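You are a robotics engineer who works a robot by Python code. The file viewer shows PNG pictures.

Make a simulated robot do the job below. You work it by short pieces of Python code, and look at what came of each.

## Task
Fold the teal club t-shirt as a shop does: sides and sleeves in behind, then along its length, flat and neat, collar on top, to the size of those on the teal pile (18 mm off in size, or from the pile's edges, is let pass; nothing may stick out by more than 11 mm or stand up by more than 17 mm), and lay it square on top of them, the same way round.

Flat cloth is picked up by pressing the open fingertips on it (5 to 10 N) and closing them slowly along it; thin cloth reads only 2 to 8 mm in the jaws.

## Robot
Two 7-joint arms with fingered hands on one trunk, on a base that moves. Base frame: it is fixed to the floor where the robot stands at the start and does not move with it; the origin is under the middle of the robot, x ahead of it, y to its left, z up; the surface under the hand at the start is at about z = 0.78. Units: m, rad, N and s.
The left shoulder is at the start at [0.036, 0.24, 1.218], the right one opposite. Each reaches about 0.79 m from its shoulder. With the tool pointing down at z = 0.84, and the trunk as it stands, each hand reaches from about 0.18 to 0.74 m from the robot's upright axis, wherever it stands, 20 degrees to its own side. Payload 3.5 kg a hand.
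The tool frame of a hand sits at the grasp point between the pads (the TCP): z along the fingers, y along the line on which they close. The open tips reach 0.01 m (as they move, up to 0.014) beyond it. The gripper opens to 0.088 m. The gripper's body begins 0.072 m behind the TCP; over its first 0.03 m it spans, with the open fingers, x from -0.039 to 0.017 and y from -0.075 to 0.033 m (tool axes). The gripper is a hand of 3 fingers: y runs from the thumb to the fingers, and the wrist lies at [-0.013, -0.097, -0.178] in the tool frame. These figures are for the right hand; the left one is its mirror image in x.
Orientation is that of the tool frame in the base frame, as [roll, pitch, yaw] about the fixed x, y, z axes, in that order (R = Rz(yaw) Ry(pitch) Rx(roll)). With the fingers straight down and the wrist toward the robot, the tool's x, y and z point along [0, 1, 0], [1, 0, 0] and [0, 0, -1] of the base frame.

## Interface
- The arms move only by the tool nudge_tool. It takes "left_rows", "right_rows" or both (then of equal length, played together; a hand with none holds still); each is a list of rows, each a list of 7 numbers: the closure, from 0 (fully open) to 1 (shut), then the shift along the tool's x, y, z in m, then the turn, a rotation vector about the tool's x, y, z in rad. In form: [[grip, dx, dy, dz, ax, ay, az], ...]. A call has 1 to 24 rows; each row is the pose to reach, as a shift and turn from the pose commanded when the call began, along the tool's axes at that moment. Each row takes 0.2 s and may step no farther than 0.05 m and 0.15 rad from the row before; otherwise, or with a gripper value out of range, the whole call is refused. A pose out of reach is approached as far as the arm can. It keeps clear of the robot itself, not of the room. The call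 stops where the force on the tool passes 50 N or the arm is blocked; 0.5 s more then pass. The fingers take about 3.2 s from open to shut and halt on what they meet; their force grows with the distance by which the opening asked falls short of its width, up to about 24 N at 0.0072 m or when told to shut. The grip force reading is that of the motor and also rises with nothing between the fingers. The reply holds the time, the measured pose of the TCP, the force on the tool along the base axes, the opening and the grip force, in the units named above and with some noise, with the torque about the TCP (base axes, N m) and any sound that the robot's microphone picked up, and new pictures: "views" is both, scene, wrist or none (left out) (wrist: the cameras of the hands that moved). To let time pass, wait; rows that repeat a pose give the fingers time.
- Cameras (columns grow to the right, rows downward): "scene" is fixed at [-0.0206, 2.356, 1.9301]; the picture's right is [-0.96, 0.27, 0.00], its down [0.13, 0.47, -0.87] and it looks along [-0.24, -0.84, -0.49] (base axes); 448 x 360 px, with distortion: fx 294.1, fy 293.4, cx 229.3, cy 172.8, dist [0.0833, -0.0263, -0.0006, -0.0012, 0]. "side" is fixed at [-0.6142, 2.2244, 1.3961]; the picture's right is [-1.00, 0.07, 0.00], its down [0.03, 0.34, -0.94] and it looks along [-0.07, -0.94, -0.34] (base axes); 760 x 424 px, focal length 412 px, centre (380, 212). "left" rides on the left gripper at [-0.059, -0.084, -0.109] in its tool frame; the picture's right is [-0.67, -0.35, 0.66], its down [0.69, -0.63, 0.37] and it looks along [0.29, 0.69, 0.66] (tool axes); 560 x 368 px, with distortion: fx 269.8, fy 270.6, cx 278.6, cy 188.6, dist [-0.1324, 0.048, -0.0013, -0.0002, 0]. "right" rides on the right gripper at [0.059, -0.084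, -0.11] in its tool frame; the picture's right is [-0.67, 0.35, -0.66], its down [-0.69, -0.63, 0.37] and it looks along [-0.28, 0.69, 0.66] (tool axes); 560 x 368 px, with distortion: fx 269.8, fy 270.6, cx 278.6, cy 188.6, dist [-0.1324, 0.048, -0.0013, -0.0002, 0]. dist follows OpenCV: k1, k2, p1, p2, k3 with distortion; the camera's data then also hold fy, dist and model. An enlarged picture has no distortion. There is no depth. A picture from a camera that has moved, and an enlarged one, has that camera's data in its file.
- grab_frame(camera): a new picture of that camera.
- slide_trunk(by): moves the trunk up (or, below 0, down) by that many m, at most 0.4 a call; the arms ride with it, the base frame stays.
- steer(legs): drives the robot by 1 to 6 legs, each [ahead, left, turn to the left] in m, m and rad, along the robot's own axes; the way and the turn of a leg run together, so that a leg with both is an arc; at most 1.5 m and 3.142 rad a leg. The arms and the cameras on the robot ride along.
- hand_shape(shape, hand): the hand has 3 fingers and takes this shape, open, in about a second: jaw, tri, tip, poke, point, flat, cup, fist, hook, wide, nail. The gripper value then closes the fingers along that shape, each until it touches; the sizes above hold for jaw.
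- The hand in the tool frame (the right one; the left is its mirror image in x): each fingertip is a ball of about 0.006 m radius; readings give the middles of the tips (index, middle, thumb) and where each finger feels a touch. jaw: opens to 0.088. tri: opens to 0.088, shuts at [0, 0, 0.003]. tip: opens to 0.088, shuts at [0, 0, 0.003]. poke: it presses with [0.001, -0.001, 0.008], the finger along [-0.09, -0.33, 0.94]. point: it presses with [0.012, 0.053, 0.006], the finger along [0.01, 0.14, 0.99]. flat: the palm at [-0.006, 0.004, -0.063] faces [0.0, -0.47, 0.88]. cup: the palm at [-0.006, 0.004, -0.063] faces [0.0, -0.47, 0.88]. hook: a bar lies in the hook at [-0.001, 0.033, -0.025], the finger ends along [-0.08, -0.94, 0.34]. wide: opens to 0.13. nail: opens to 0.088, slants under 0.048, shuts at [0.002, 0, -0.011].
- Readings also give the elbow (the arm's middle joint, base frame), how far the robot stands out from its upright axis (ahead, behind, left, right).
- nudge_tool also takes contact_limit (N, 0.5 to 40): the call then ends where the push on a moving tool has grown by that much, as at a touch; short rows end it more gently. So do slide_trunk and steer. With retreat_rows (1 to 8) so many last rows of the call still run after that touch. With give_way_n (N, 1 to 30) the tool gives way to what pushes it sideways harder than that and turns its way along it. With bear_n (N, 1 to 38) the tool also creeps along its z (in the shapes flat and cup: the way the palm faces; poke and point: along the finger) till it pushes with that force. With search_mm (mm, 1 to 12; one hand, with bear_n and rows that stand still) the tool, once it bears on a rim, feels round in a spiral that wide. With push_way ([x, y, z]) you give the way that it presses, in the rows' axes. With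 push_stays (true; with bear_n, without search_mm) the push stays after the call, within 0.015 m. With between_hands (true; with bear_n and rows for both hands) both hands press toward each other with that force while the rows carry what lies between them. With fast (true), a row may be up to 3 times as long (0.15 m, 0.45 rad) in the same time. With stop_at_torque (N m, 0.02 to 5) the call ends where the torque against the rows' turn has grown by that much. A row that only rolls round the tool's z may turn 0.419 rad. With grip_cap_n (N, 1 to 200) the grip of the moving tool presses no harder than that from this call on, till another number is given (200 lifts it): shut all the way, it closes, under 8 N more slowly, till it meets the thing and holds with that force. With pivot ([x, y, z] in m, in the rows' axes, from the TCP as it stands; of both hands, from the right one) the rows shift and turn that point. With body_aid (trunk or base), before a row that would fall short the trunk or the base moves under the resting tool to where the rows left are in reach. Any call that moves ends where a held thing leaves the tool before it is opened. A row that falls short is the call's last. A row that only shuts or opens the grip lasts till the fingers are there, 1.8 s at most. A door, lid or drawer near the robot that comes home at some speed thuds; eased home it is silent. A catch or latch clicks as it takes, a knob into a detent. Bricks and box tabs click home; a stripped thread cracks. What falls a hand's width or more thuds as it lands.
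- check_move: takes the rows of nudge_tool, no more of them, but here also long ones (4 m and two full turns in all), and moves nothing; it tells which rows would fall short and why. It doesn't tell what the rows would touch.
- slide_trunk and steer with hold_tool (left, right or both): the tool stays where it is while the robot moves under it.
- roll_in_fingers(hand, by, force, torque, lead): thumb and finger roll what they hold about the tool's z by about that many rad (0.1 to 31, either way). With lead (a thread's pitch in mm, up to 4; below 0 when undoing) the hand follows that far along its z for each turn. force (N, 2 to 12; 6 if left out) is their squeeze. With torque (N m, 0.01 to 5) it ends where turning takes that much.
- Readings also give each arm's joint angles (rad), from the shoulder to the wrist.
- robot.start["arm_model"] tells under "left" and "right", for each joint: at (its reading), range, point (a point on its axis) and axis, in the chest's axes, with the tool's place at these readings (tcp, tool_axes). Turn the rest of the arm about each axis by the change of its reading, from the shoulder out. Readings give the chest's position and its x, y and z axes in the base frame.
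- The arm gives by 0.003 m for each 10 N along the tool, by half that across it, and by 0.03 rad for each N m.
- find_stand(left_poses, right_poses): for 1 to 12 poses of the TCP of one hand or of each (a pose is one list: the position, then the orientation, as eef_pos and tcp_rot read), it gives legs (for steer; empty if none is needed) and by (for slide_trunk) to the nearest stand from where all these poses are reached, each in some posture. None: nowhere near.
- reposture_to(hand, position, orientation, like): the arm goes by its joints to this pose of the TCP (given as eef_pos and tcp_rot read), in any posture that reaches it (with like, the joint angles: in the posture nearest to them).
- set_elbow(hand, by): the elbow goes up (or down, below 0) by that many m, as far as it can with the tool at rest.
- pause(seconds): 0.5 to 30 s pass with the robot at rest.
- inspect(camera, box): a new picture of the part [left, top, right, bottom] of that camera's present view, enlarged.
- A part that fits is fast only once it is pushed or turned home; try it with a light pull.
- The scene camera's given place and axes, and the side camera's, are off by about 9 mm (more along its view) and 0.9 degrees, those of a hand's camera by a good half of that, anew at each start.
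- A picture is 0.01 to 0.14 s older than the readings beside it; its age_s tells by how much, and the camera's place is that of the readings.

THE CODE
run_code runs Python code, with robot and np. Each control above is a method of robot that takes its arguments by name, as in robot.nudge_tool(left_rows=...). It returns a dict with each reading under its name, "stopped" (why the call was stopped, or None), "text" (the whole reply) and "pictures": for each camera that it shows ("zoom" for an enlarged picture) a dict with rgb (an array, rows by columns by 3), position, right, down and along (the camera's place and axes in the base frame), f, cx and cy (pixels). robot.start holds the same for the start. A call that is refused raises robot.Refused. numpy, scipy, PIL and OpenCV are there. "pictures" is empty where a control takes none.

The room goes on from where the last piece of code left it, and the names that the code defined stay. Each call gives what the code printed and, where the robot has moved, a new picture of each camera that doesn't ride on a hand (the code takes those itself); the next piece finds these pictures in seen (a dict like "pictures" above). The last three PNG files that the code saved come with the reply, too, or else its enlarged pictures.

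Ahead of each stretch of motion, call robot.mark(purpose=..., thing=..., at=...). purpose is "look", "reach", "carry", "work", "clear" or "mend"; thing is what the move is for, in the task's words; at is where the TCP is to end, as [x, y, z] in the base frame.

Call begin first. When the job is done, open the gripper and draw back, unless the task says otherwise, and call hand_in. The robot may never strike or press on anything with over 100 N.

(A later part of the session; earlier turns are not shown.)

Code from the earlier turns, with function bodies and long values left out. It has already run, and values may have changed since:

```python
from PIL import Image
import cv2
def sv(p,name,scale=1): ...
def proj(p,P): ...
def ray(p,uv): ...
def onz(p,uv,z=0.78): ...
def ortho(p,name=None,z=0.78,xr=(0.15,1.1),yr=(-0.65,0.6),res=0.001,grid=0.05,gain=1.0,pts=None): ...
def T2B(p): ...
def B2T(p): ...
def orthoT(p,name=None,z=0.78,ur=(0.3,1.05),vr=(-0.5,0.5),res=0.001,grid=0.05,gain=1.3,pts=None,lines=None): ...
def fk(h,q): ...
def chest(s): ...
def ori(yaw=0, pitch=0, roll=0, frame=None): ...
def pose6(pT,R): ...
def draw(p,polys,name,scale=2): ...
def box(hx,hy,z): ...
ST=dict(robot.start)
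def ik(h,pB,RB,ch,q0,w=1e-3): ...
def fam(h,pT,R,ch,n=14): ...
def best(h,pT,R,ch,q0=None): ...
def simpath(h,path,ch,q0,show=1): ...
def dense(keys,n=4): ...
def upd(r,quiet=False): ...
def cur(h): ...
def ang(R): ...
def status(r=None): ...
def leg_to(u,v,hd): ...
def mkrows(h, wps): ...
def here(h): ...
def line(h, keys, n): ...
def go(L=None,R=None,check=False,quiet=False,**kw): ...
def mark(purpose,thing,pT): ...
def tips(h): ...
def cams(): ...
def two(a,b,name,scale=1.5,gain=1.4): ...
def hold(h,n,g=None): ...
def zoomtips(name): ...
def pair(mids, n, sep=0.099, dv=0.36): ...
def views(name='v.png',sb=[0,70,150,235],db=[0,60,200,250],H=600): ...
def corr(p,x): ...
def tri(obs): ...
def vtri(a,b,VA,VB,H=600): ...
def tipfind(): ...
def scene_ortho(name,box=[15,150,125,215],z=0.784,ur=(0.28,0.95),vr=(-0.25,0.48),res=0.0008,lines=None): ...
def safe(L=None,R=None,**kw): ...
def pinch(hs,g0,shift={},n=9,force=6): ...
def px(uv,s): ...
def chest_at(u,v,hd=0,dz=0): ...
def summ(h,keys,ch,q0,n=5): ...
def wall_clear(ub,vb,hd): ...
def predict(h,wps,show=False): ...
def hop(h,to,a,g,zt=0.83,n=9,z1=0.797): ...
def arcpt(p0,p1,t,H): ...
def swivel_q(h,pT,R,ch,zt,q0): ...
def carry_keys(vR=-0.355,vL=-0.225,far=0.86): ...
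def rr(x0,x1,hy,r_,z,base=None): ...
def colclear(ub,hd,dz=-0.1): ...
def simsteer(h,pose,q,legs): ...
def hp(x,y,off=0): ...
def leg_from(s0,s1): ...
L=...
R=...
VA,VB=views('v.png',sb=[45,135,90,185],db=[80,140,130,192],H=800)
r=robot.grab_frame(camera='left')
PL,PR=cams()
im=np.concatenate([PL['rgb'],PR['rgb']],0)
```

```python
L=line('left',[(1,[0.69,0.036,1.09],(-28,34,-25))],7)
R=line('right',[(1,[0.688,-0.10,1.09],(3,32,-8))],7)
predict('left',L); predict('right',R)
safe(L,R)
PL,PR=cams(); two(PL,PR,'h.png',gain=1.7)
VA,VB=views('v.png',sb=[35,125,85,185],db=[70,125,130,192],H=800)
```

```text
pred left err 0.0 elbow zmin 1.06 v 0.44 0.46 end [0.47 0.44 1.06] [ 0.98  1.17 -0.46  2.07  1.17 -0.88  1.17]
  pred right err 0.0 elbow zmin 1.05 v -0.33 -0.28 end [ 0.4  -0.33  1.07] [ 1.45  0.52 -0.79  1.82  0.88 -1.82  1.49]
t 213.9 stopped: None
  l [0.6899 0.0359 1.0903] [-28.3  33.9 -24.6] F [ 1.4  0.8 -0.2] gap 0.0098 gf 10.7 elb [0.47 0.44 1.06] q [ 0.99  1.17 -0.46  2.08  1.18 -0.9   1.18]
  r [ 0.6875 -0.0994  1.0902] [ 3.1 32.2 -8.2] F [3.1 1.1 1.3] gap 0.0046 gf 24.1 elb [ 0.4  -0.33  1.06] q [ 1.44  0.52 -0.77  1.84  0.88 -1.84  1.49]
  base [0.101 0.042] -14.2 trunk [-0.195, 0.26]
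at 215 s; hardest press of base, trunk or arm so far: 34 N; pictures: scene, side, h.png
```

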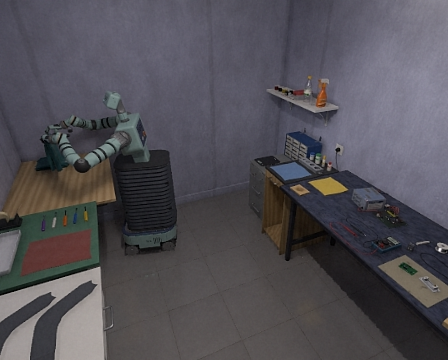

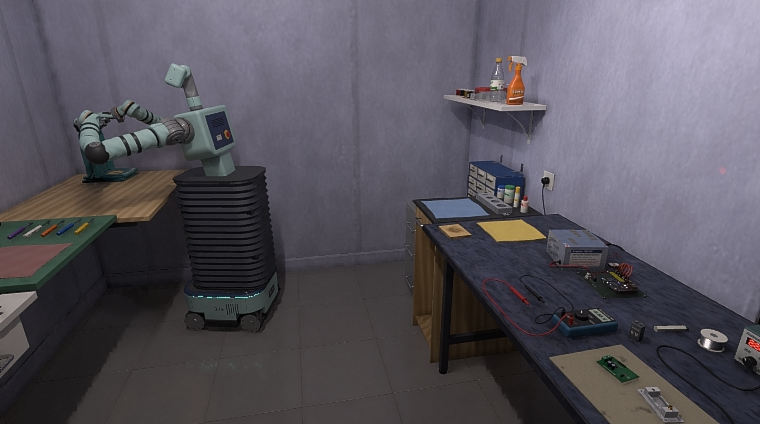

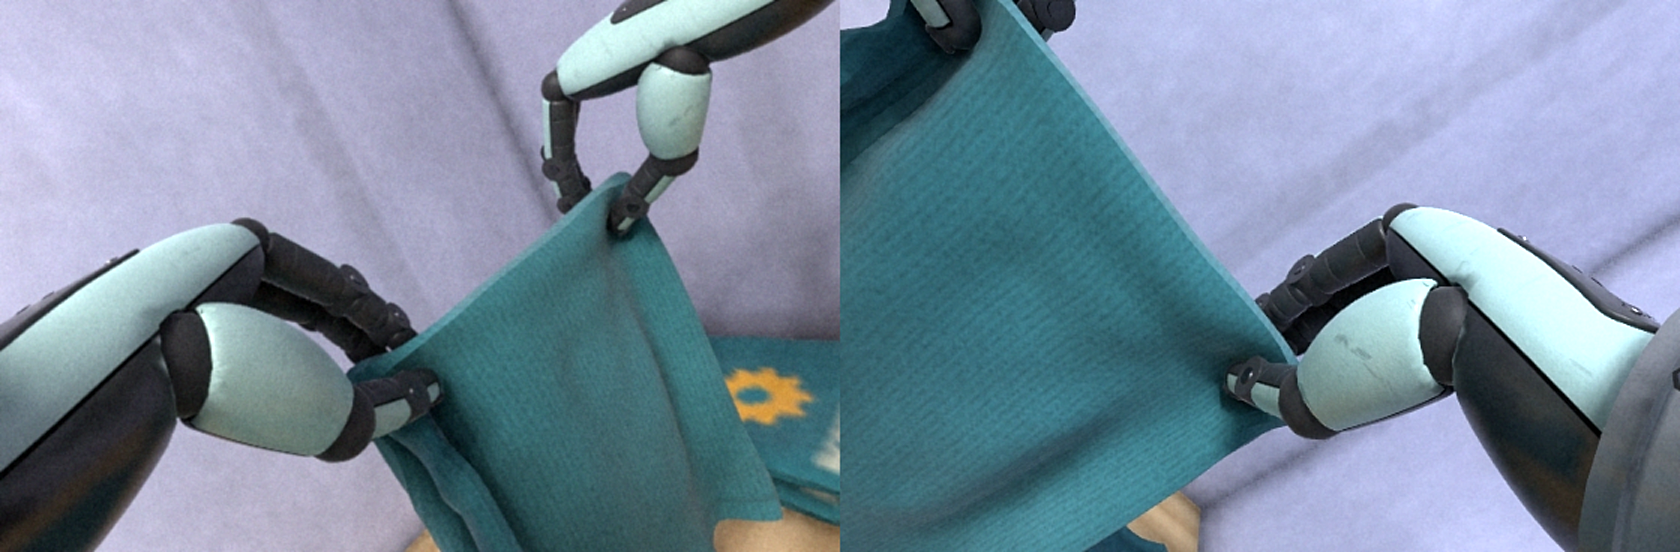

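View /workdir/runs/start0/v.png

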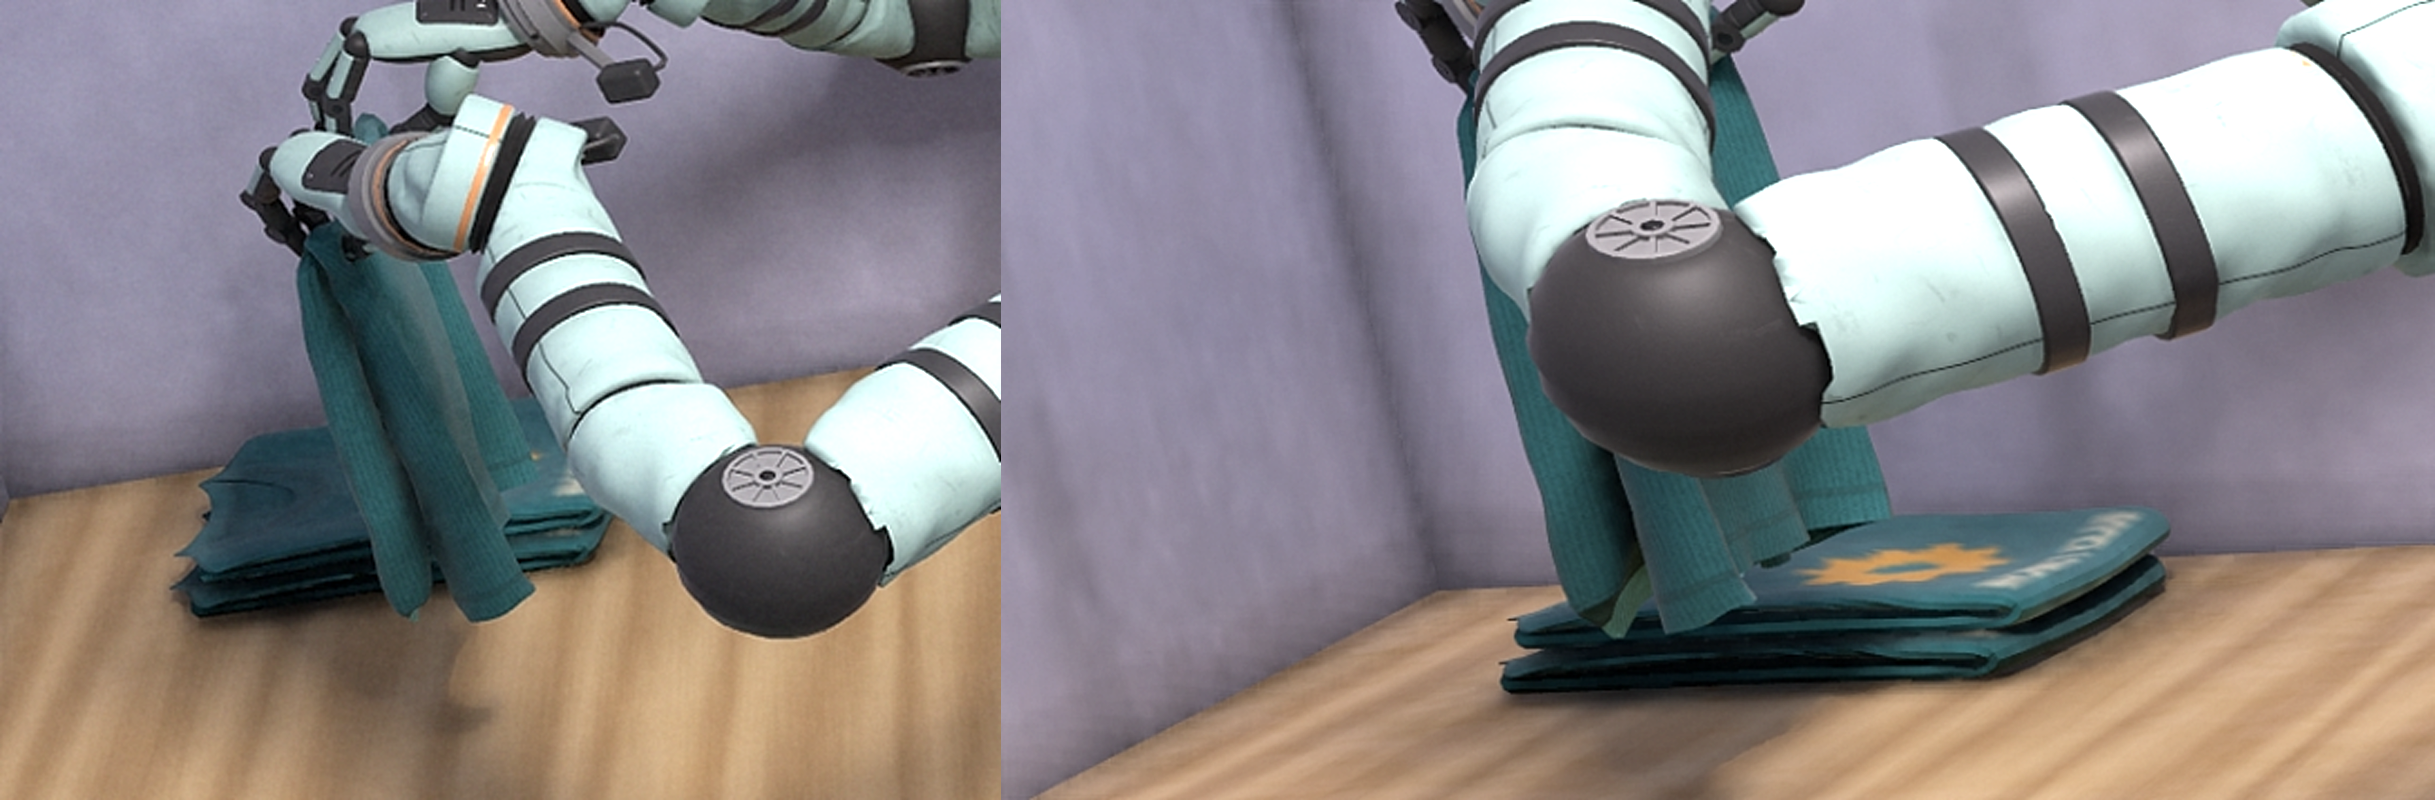

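```python
for n_,a1,b1 in[('hem left',(534,590),(1756,600)),('band',(474,621),(1668,634)),('hem right',(535,478),(1893,519)),('shoulder L',(408,617),(1590,620)),('mid',(506,522),(1808,540))]:
    print(n_,vtri(a1,b1,VA,VB,H=800).round(3))
z1=robot.inspect(camera='left',box=[200,200,560,368])['pictures']['zoom']; z2=robot.inspect(camera='right',box=[0,0,240,240])['pictures']['zoom']
Image.fromarray(np.clip(cv2.resize(z1['rgb'],None,fx=2.5,fy=2.5,interpolation=cv2.INTER_CUBIC)*2.0,0,255).astype(np.uint8)).save('z1.png')
Image.fromarray(np.clip(cv2.resize(z2['rgb'],None,fx=2,fy=2,interpolation=cv2.INTER_CUBIC)*2.0,0,255).astype(np.uint8)).save('z2.png')
```

```text
hem left [0.649 0.044 0.876]
band [0.682 0.05  0.865]
hem right [ 0.659 -0.123  0.871]
shoulder L [0.715 0.042 0.871]
mid [ 0.668 -0.056  0.877]
at 215 s; hardest press of base, trunk or arm so far: 34 N; pictures: z1.png, z2.png
```

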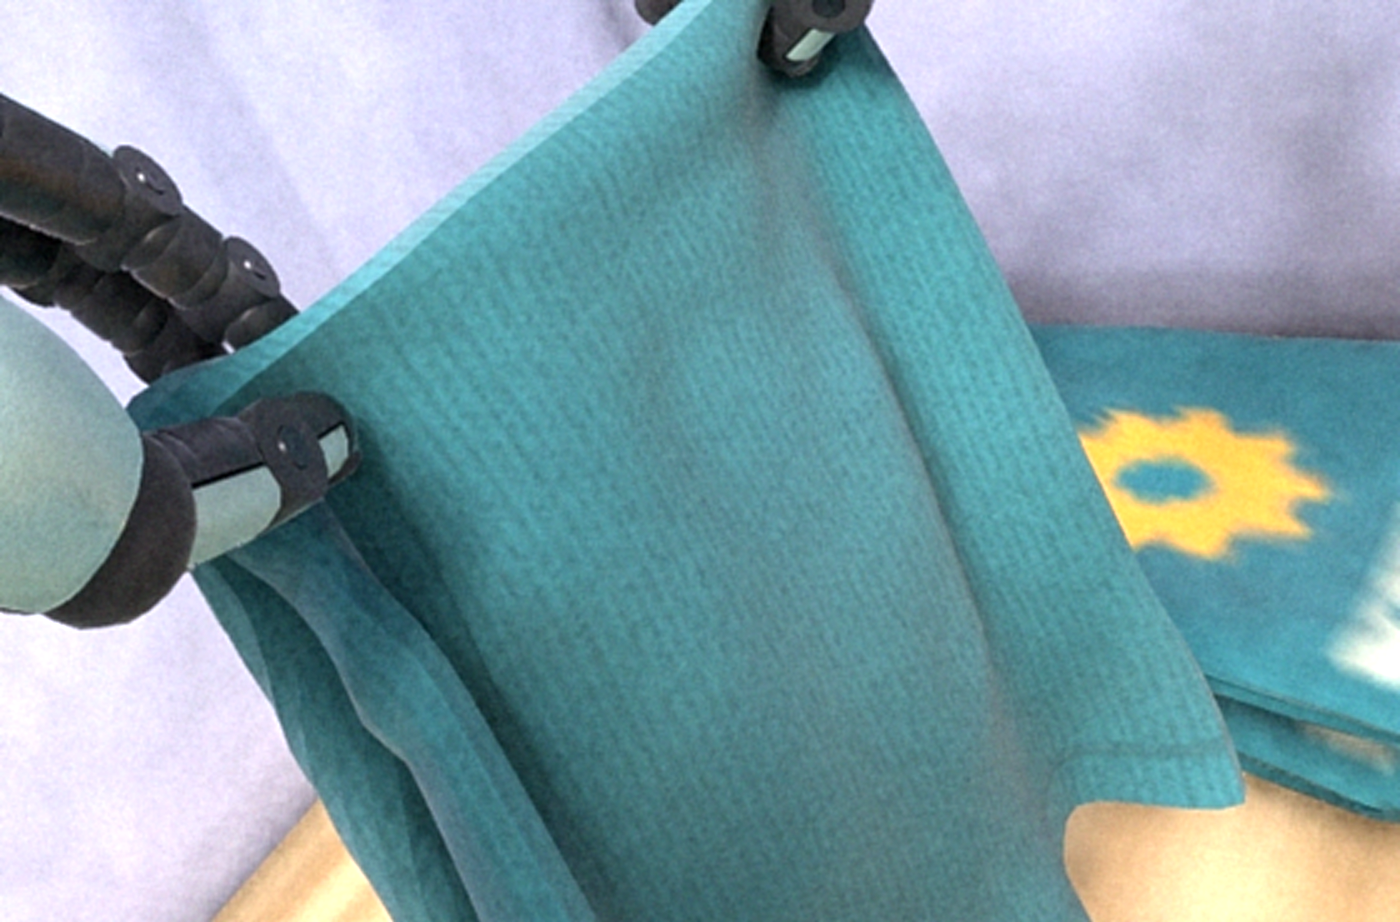

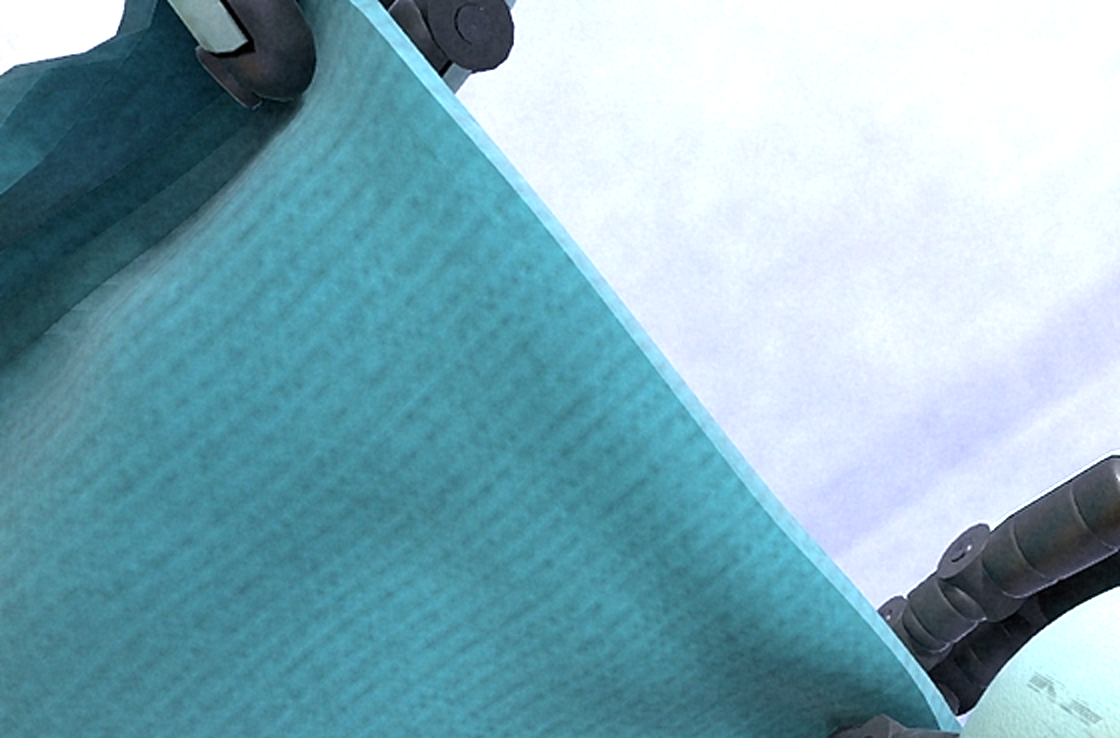

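```python
r=robot.set_elbow(hand='right',by=-0.13); upd(r); print([l for l in r['text'].split('\n') if 'reach' in l or 'touch' in l])
chN=chest(ST)
def laykeys(vR,far=0.90):
    kr=[(here('right')[0],here('right')[1]),([0.80,vR+0.06,1.085],(0,45,-8)),([far,vR+0.025,1.05],(0,55,-8)),([0.84,vR+0.01,1.02],(0,52,-8)),([0.79,vR,0.992],(0,48,-8)),([0.74,vR,0.947],(0,42,-8)),([0.695,vR,0.892],(0,36,-8)),([0.66,vR,0.85],(0,30,-8))]
    yl=[-28,-25,-22,-20,-17,-15,-13,-12]
    kl=[(here('left')[0],here('left')[1])]+[([k[0][0],k[0][1]+0.135,k[0][2]],(y,k[1][1]+2,-25)) for k,y in list(zip(kr,yl))[1:]]
    return kl,kr
kl,kr=laykeys(-0.358)
rows=simpath('right',dense(kr,2),chN,ST['right_joint angles'],1)
rows=simpath('left',dense(kl,2),chN,ST['left_joint angles'],1)
```

```text
t 216.6 stopped: None
  l [0.6901 0.0358 1.0901] [-28.3  33.9 -24.6] F [0.9 0.1 0.5] gap 0.0098 gf 11.1 elb [0.47 0.43 1.06] q [ 0.99  1.17 -0.46  2.08  1.17 -0.9   1.18]
  r [ 0.688  -0.1     1.0892] [ 3.1 32.2 -8.1] F [3.6 0.1 2.8] gap 0.0046 gf 24.2 elb [ 0.37 -0.18  0.95] q [ 1.14 -0.09 -0.21  1.82  0.39 -1.87  0.8 ]
  base [0.101 0.042] -14.2 trunk [-0.195, 0.26]
[]
   r [ 0.74 -0.2   1.09] [ 1.12  0.15 -0.14  1.68  0.41 -1.47  0.64] 0.0 [ 0.37 -0.26  0.96]
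   r [ 0.8  -0.3   1.08] [ 1.15  0.34 -0.1   1.39  0.41 -1.02  0.47] 0.0 [ 0.37 -0.32  0.98]
   r [ 0.85 -0.32  1.07] [ 1.23  0.34 -0.14  1.07  0.29 -0.64  0.4 ] 0.0 [ 0.39 -0.31  1.  ]
   r [ 0.9  -0.33  1.05] [ 1.45  0.31 -0.18  0.48  0.16 -0.12  0.29] 0.0 [ 0.41 -0.29  1.06]
   r [ 0.87 -0.34  1.04] [ 1.25  0.35 -0.16  0.85  0.22 -0.33  0.33] 0.0 [ 0.39 -0.31  1.01]
   r [ 0.84 -0.35  1.02] [ 1.12  0.39 -0.15  1.07  0.28 -0.46  0.36] 0.0 [ 0.36 -0.33  0.97]
   r [ 0.82 -0.35  1.01] [ 1.03  0.42 -0.15  1.22  0.33 -0.56  0.38] 0.0 [ 0.34 -0.34  0.95]
   r [ 0.79 -0.36  0.99] [ 0.94  0.45 -0.15  1.34  0.37 -0.65  0.39] 0.0 [ 0.32 -0.35  0.94]
   r [ 0.76 -0.36  0.97] [ 0.86  0.46 -0.14  1.45  0.41 -0.73  0.41] 0.0 [ 0.3  -0.36  0.92]
   r [ 0.74 -0.36  0.95] [ 0.78  0.48 -0.14  1.55  0.44 -0.8   0.43] 0.0 [ 0.28 -0.36  0.91]
   r [ 0.72 -0.36  0.92] [ 0.7   0.49 -0.14  1.61  0.46 -0.84  0.44] 0.0 [ 0.26 -0.36  0.89]
   r [ 0.7  -0.36  0.89] [ 0.63  0.49 -0.15  1.66  0.47 -0.88  0.45] 0.0 [ 0.24 -0.37  0.88]
   r [ 0.68 -0.36  0.87] [ 0.58  0.5  -0.15  1.7   0.49 -0.92  0.45] 0.0 [ 0.23 -0.37  0.88]
   r [ 0.66 -0.36  0.85] [ 0.53  0.51 -0.16  1.73  0.51 -0.95  0.46] 0.0 [ 0.21 -0.37  0.87]
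   l [ 0.75 -0.06  1.09] [ 1.15  0.79 -0.58  1.78  0.84 -0.87  1.15] 0.0 [0.52 0.33 1.03]
   l [ 0.8  -0.16  1.08] [ 1.31  0.47 -0.64  1.32  0.53 -0.63  1.07] 0.0 [0.53 0.22 1.03]
   l [ 0.85 -0.18  1.07] [ 1.38  0.35 -0.64  0.96  0.36 -0.31  0.97] 0.0 [0.53 0.18 1.04]
   l [ 0.9  -0.2   1.05] [ 1.63  0.13 -0.71  0.2   0.27  0.25  0.8 ] 0.009 [0.51 0.1  1.09]
   l [ 0.87 -0.21  1.04] [ 1.42  0.12 -0.38  0.6   0.13 -0.04  0.72] 0.0 [0.51 0.12 1.03]
   l [ 0.84 -0.21  1.02] [ 1.27  0.05 -0.26  0.84  0.03 -0.23  0.73] 0.0 [0.49 0.12 0.99]
   l [ 0.82 -0.22  1.01] [ 1.18 -0.02 -0.21  0.99 -0.04 -0.36  0.75] 0.0 [0.47 0.12 0.96]
   l [ 0.79 -0.22  0.99] [ 1.1  -0.09 -0.17  1.1  -0.11 -0.47  0.77] 0.0 [0.44 0.11 0.94]
   l [ 0.76 -0.22  0.97] [ 1.01 -0.15 -0.17  1.2  -0.13 -0.56  0.79] 0.0 [0.42 0.1  0.92]
   l [ 0.74 -0.22  0.95] [ 0.92 -0.21 -0.18  1.28 -0.17 -0.63  0.8 ] 0.0 [0.4 0.1 0.9]
   l [ 0.72 -0.22  0.92] [ 0.83 -0.26 -0.2   1.33 -0.22 -0.67  0.82] 0.0 [0.37 0.1  0.89]
   l [ 0.7  -0.22  0.89] [ 0.75 -0.31 -0.21  1.36 -0.27 -0.69  0.84] 0.0 [0.35 0.09 0.88]
   l [ 0.68 -0.22  0.87] [ 0.69 -0.35 -0.23  1.38 -0.29 -0.72  0.85] 0.0 [0.33 0.09 0.87]
   l [ 0.66 -0.22  0.85] [ 0.63 -0.37 -0.25  1.39 -0.31 -0.75  0.87] 0.0 [0.32 0.09 0.87]
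at 217 s; hardest press of base, trunk or arm so far: 34 N; pictures: scene, side
```

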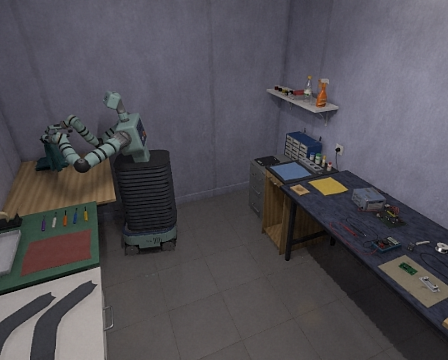

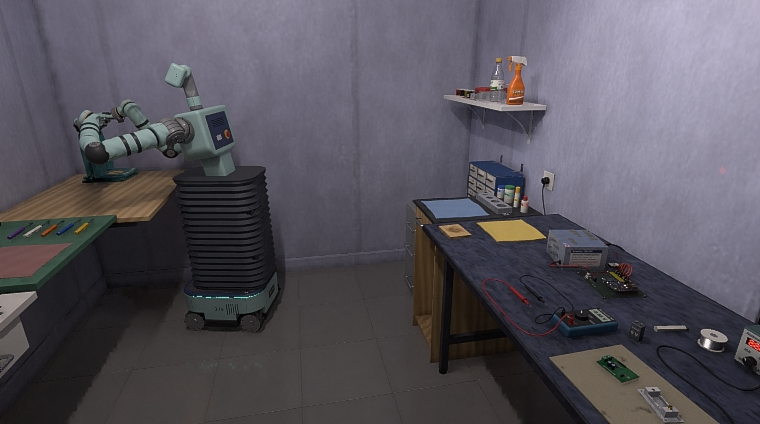

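```python
vR=-0.3575
R=line('right',[(1,[0.80,-0.26,1.088],(2,44,-8)),(1,[0.885,vR+0.022,1.06],(0,53,-8))],11)
L=line('left',[(1,[0.80,-0.125,1.088],(-25,46,-25)),(1,[0.885,vR+0.157,1.06],(-20,55,-25))],11)
predict('left',L); predict('right',R)
mark('carry','teal club t-shirt to the teal pile',[0.655,-0.29,0.845])
safe(L,R)
PL,PR=cams(); two(PL,PR,'h.png',gain=1.7)
VA,VB=views('v.png',sb=[22,118,72,178],db=[62,120,142,190],H=700)
```

```text
pred left err 0.0 elbow zmin 1.02 v 0.12 0.41 end [0.51 0.12 1.06] [ 1.52  0.15 -0.47  0.49  0.15 -0.02  0.81]
  pred right err 0.0 elbow zmin 0.95 v -0.31 -0.21 end [ 0.4  -0.3   1.04] [ 1.36  0.35 -0.19  0.72  0.26 -0.32  0.32]
t 220.0 stopped: None
  l [ 0.8866 -0.2028  1.0608] [-19.7  55.1 -25.4] F [ 2.6 -0.7  0.5] gap 0.0066 gf 10.5 elb [0.51 0.12 1.06] q [ 1.51  0.15 -0.46  0.52  0.11 -0.05  0.86]
  r [ 0.8843 -0.3356  1.0587] [-0.6 52.8 -7.3] F [3.4 0.4 0.7] gap 0.0038 gf 23.8 elb [ 0.4  -0.31  1.04] q [ 1.35  0.4  -0.3   0.78  0.22 -0.36  0.49]
  base [0.101 0.042] -14.2 trunk [-0.195, 0.26]
at 221 s; hardest press of base, trunk or arm so far: 34 N; pictures: scene, side, h.png
```

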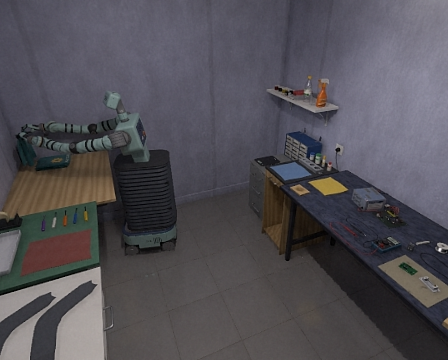

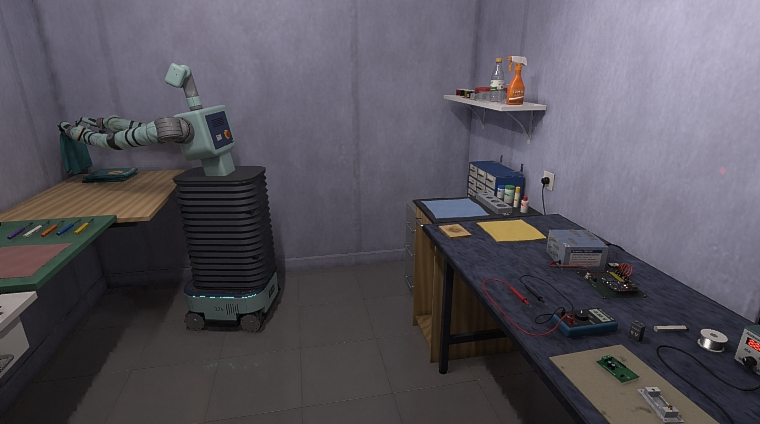

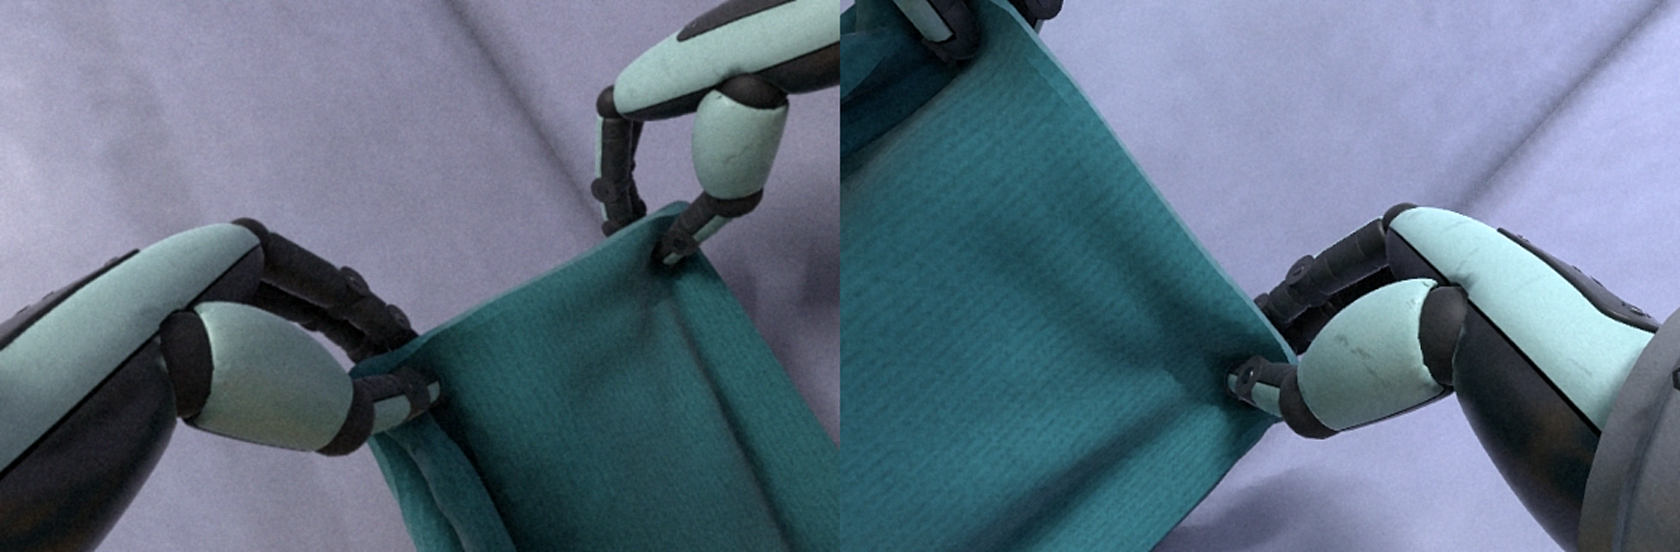

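```python
VA,VB=views('v.png',sb=[10,118,66,178],db=[52,115,132,190],H=800)
```

```text
at 221 s; hardest press of base, trunk or arm so far: 34 N; pictures: none, as the robot has not moved
```

```python
def views2(name='v.png',sb=[10,118,66,178],db=[52,115,132,190],H=800):
    A=robot.inspect(camera='scene',box=sb)['pictures']['zoom']; B=robot.inspect(camera='side',box=db)['pictures']['zoom']
    ims=[cv2.resize(P['rgb'],None,fx=H/P['rgb'].shape[0],fy=H/P['rgb'].shape[0],interpolation=cv2.INTER_CUBIC)[:H] for P in(A,B)]
    im=np.concatenate(ims,1); print(im.shape,A['rgb'].shape,B['rgb'].shape)
    Image.fromarray(np.clip(im*1.6,0,255).astype(np.uint8)).save(name); return A,B
VA,VB=views2(H=700)
```

```text
(700, 2131, 3) (358, 448, 3) (424, 760, 3)
at 221 s; hardest press of base, trunk or arm so far: 34 N; pictures: none, as the robot has not moved
```

```python
VA,VB=views2(H=640,sb=[8,120,80,178],db=[45,115,165,190])
```

```text
(640, 1948, 3) (358, 448, 3) (424, 760, 3)
at 221 s; hardest press of base, trunk or arm so far: 34 N; pictures: v.png
```

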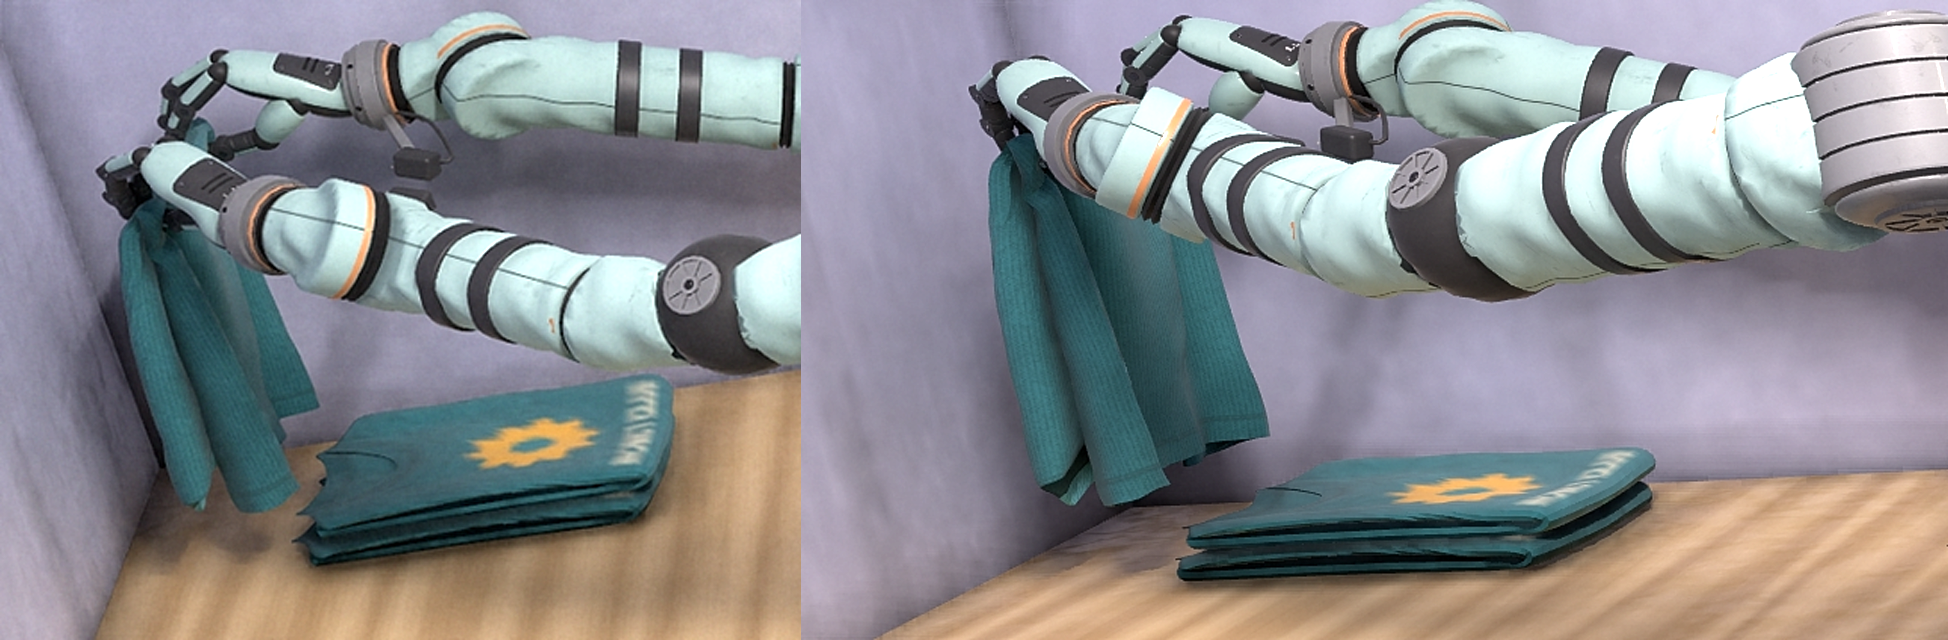

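```python
for n_,a1,b1 in[('hem left',(299,490),(1169,482)),('band',(245,511),(1105,506)),('hem right',(319,404),(1269,434)),('shoulder L',(197,509),(1052,494)),('mid',(286,440),(1205,455)),
  ('pile top shoulder L',(318,530),(1190,537)),('pile top fold L',(652,478),(1546,522)),('pile top shoulder R',(360,417),(1322,464)),('pile fold R',(668,379),(1652,456)),('collar tip L',(297,513),(1184,528)),('collar tip R',(315,455),(1258,490))]:
    print(n_,vtri(a1,b1,VA,VB,H=640).round(3))
```

```text
hem left [ 0.86  -0.193  0.847]
band [ 0.898 -0.192  0.836]
hem right [ 0.867 -0.354  0.844]
shoulder L [ 0.924 -0.187  0.846]
mid [ 0.882 -0.295  0.843]
pile top shoulder L [ 0.86  -0.203  0.809]
pile top fold L [ 0.639 -0.186  0.812]
pile top shoulder R [ 0.851 -0.382  0.816]
pile fold R [ 0.635 -0.372  0.812]
collar tip L [ 0.879 -0.239  0.808]
collar tip R [ 0.879 -0.346  0.806]
at 221 s; hardest press of base, trunk or arm so far: 34 N; pictures: none, as the robot has not moved
```

```python
R=line('right',[(1,[0.882,vR+0.022,1.03],(0,53,-8)),(1,[0.862,vR+0.014,1.012],(0,52,-8)),(1,[0.825,vR+0.002,1.0],(0,48,-8))],8)
L=line('left',[(1,[0.882,vR+0.157,1.03],(-20,55,-25)),(1,[0.862,vR+0.149,1.012],(-20,54,-25)),(1,[0.825,vR+0.137,1.0],(-19,50,-25))],8)
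predict('left',L); predict('right',R)
safe(L,R)
PL,PR=cams(); two(PL,PR,'h.png',gain=1.7)
VA,VB=views2(H=640,sb=[12,125,72,175],db=[55,125,155,188])
```

```text
pred left err 0.0 elbow zmin 0.98 v 0.11 0.12 end [0.48 0.12 0.98] [ 1.22  0.02 -0.26  0.92  0.01 -0.35  0.8 ]
  pred right err 0.0 elbow zmin 0.97 v -0.36 -0.31 end [ 0.35 -0.36  0.97] [ 1.08  0.49 -0.29  1.15  0.32 -0.55  0.52]
t 224.2 stopped: None
  l [ 0.8228 -0.2182  0.9998] [-19.5  50.1 -24.3] F [ 2.  -0.8  0.4] gap 0.0062 gf 10.6 elb [0.47 0.12 0.97] q [ 1.21  0.02 -0.26  0.96  0.02 -0.38  0.78]
  r [ 0.8248 -0.3564  1.001 ] [-0.2 48.4 -8. ] F [4.2 0.9 0.9] gap 0.0038 gf 24.0 elb [ 0.35 -0.35  0.97] q [ 1.08  0.49 -0.27  1.17  0.31 -0.56  0.52]
  base [0.101 0.042] -14.2 trunk [-0.195, 0.26]
(640, 1948, 3) (358, 448, 3) (424, 760, 3)
at 225 s; hardest press of base, trunk or arm so far: 34 N; pictures: scene, side, h.png, v.png
```

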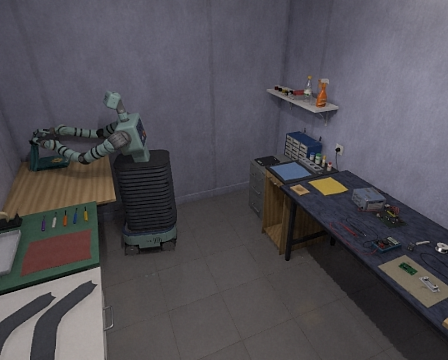

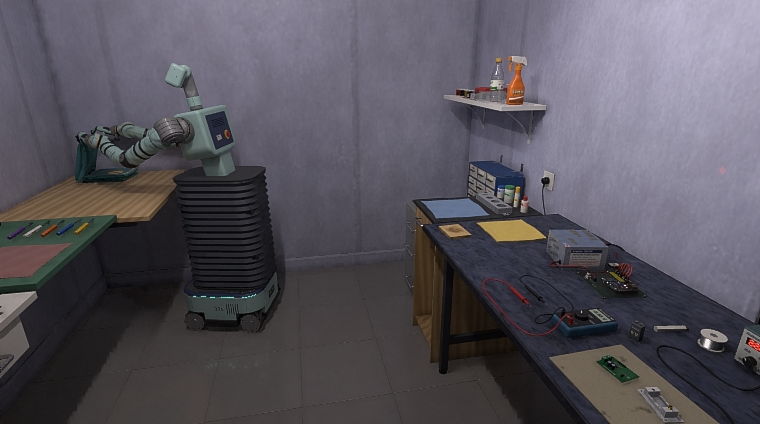

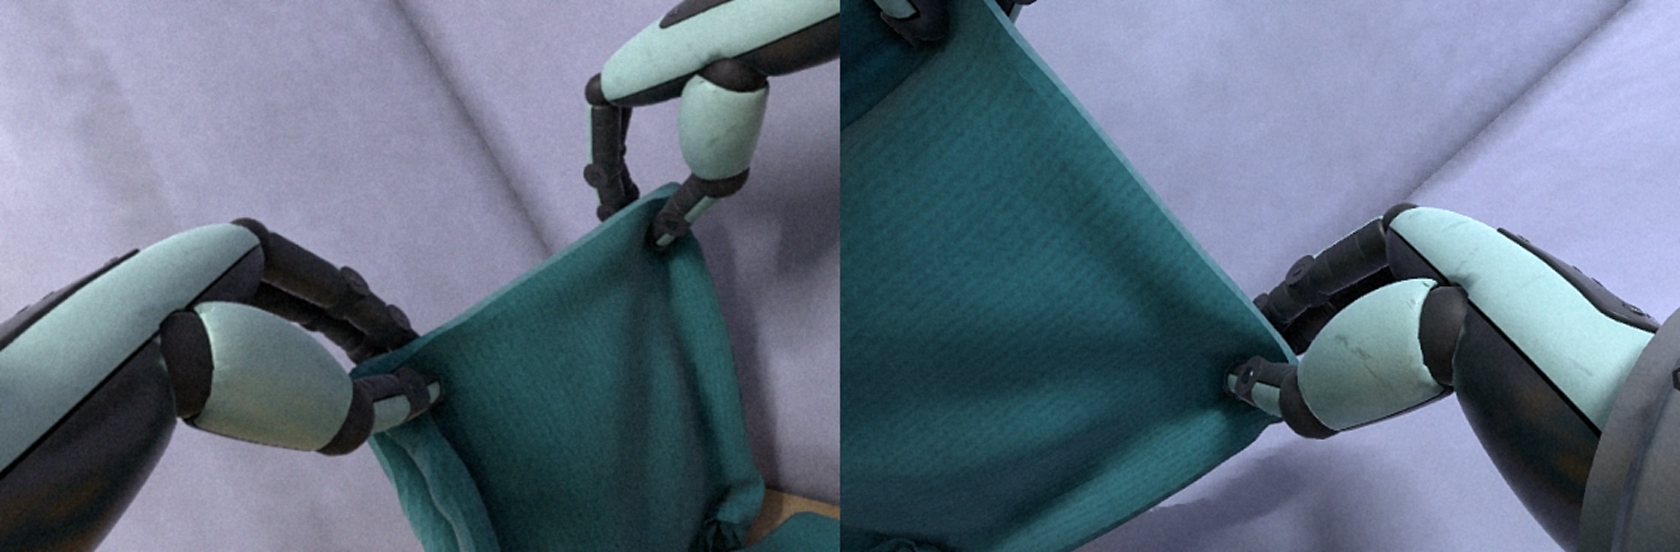

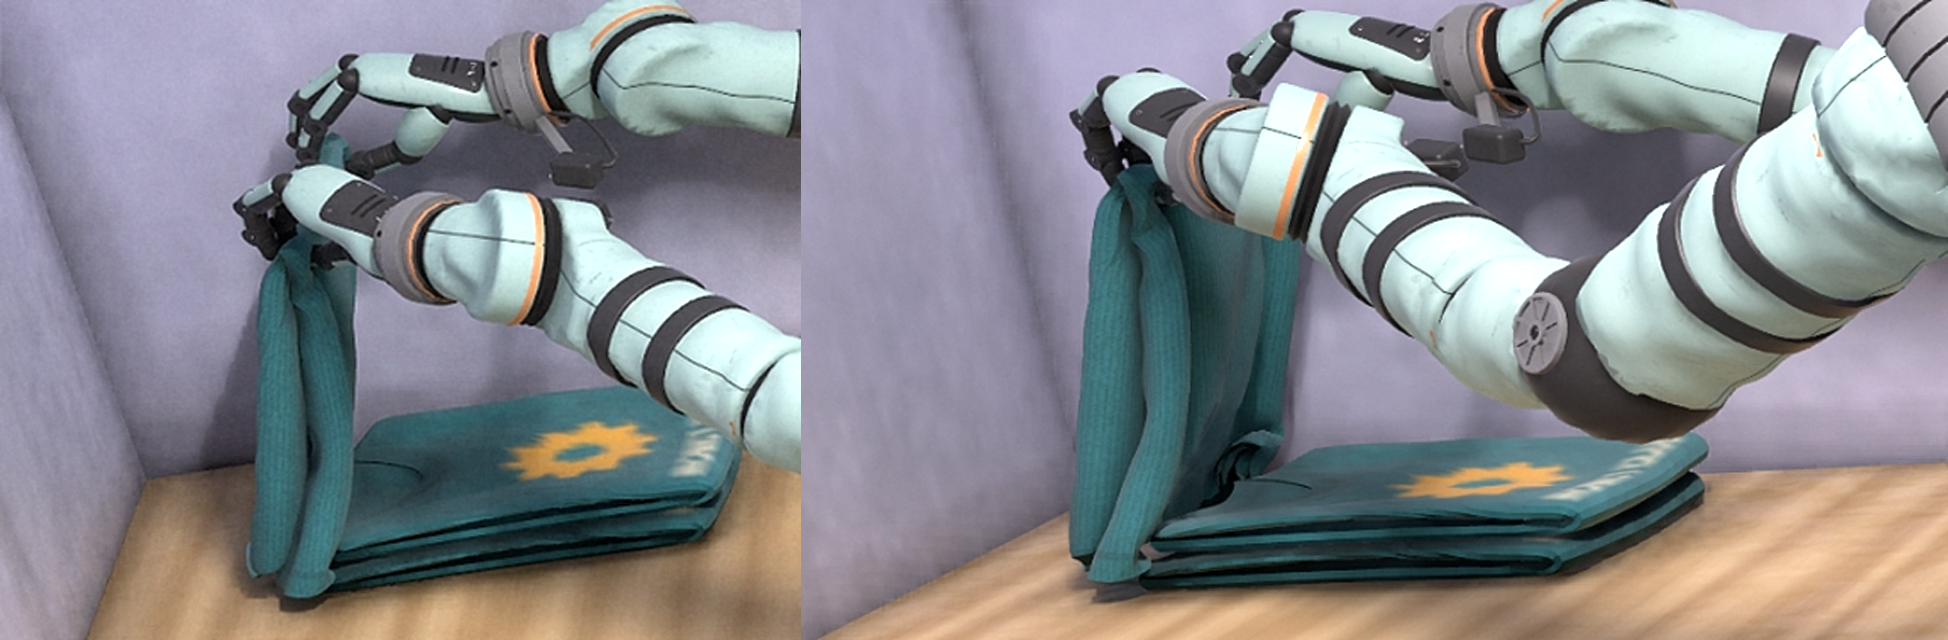

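```python
z1=robot.inspect(camera='side',box=[72,160,112,186])['pictures']['zoom']; z2=robot.inspect(camera='left',box=[400,260,560,368])['pictures']['zoom']
Image.fromarray(np.clip(cv2.resize(z1['rgb'],None,fx=2,fy=2,interpolation=cv2.INTER_CUBIC)*2.0,0,255).astype(np.uint8)).save('z1.png')
Image.fromarray(np.clip(cv2.resize(z2['rgb'],None,fx=2,fy=2,interpolation=cv2.INTER_CUBIC)*2.4,0,255).astype(np.uint8)).save('z2.png')
for n_,a1,b1 in[('hem left',(333,578),(1148,570)),('band',(284,594),(1092,580)),('shoulder L',(252,575),(1074,556))]:
    print(n_,vtri(a1,b1,VA,VB,H=640).round(3))
```

```text
hem left [ 0.862 -0.192  0.794]
band [ 0.889 -0.189  0.79 ]
shoulder L [ 0.907 -0.211  0.798]
at 226 s; hardest press of base, trunk or arm so far: 34 N; pictures: z1.png, z2.png
```

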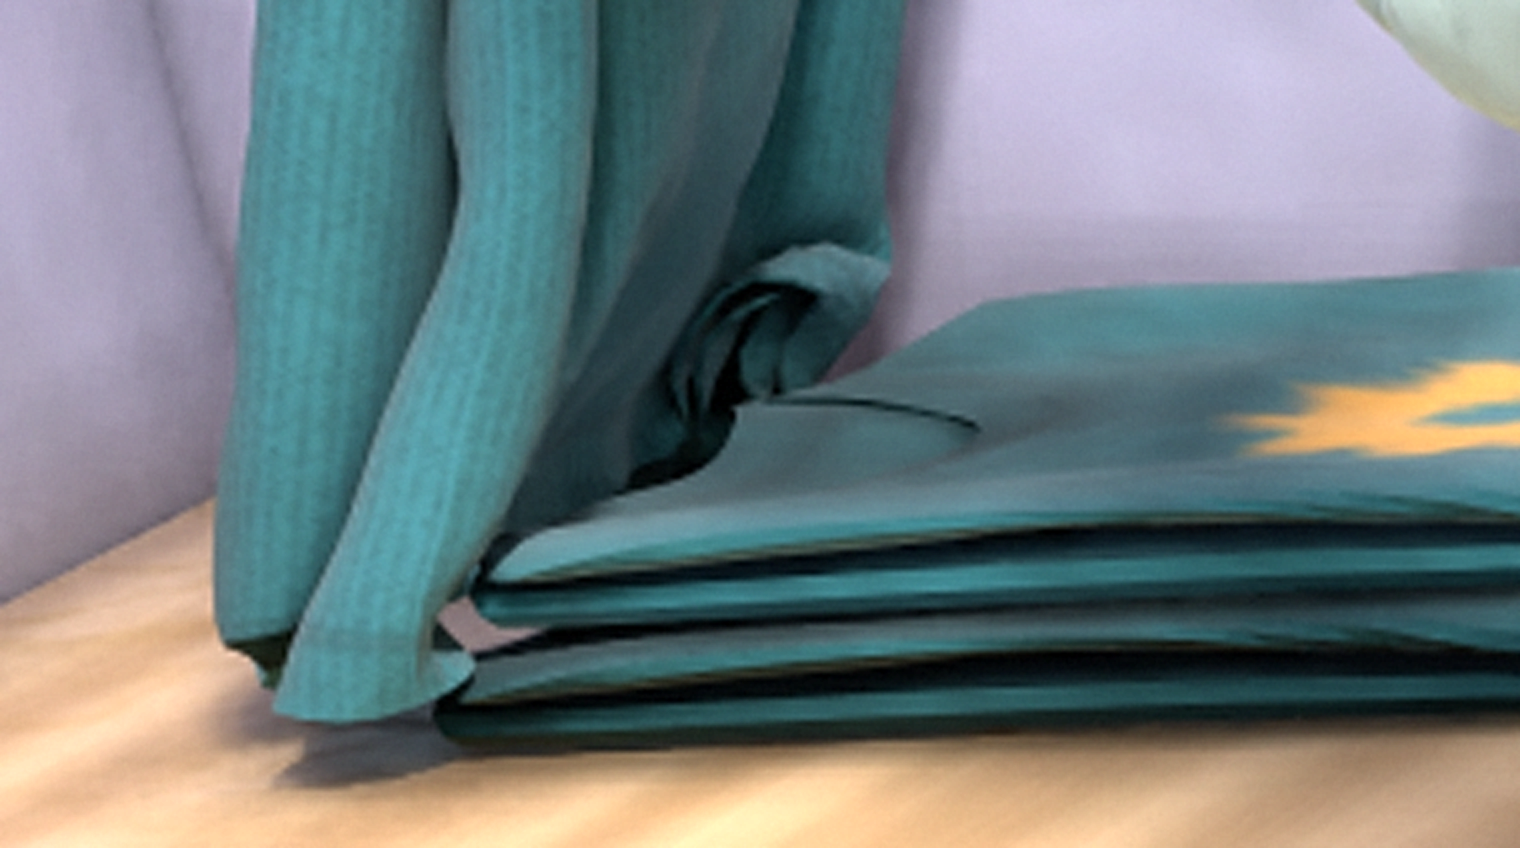

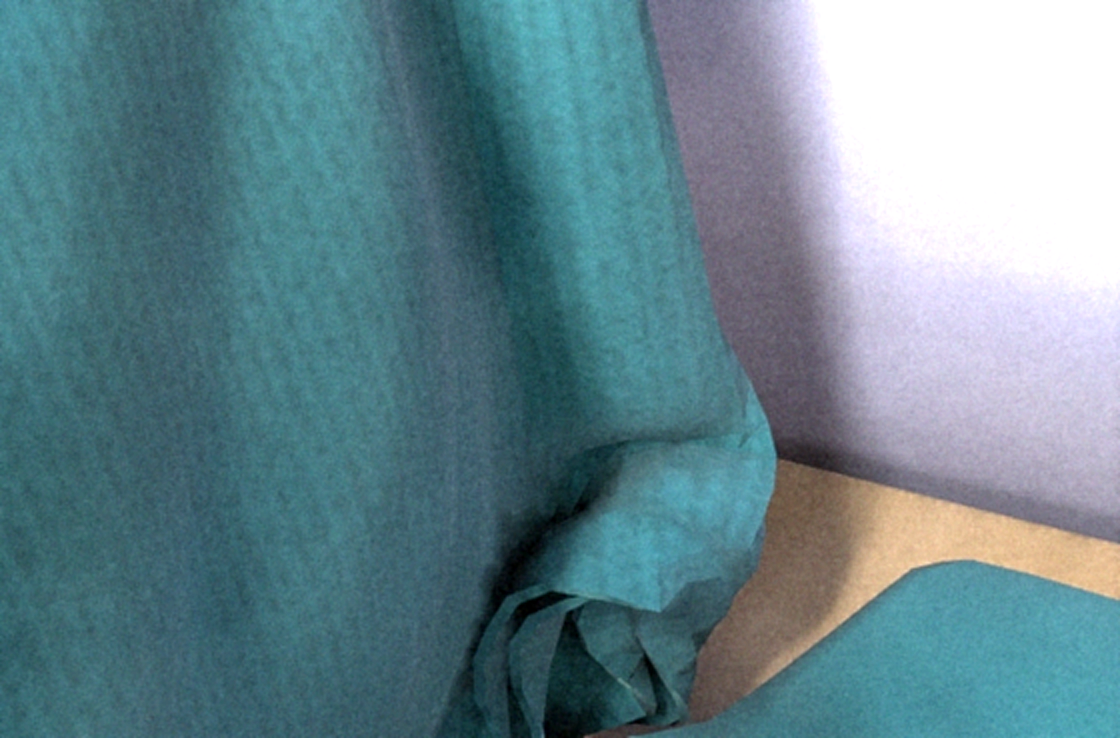

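```python
R=line('right',[(1,[0.865,vR+0.004,1.018],(1,54,-8)),(1,[0.90,vR+0.008,1.032],(3,60,-8))],6)
L=line('left',[(1,[0.855,vR+0.139,1.016],(-20,54,-25)),(1,[0.88,vR+0.142,1.03],(-21,57,-25))],6)
predict('left',L); predict('right',R)
mark('mend','curled hem corner of the teal club t-shirt',[0.89,-0.28,1.03])
safe(L,R)
PL,PR=cams(); two(PL,PR,'h.png',gain=1.7)
VA,VB=views2(H=640,sb=[12,125,72,175],db=[50,125,150,188])
```

```text
pred left err 0.001 elbow zmin 0.98 v 0.08 0.12 end [0.5  0.08 1.08] [ 1.58  0.04 -0.29  0.21 -0.05  0.23  0.69]
  pred right err 0.001 elbow zmin 0.98 v -0.35 -0.28 end [ 0.42 -0.28  1.08] [ 1.51  0.33 -0.37  0.21  0.08  0.25  0.38]
t 227.9 stopped: None
  l [ 0.882  -0.216   1.0302] [-20.7  56.8 -25.6] F [ 1.5  0.6 -0.8] gap 0.0067 gf 10.7 elb [0.5  0.08 1.09] q [ 1.61  0.03 -0.28  0.16 -0.08  0.26  0.7 ]
  r [ 0.9025 -0.3497  1.0325] [ 3.5 59.9 -8.6] F [ 3.9 -0.6  0.3] gap 0.0037 gf 23.8 elb [ 0.42 -0.28  1.09] q [ 1.54  0.32 -0.3   0.15 -0.06  0.28  0.43]
  base [0.101 0.042] -14.2 trunk [-0.195, 0.26]
(640, 1948, 3) (358, 448, 3) (424, 760, 3)
at 229 s; hardest press of base, trunk or arm so far: 34 N; pictures: scene, side, h.png, v.png
```

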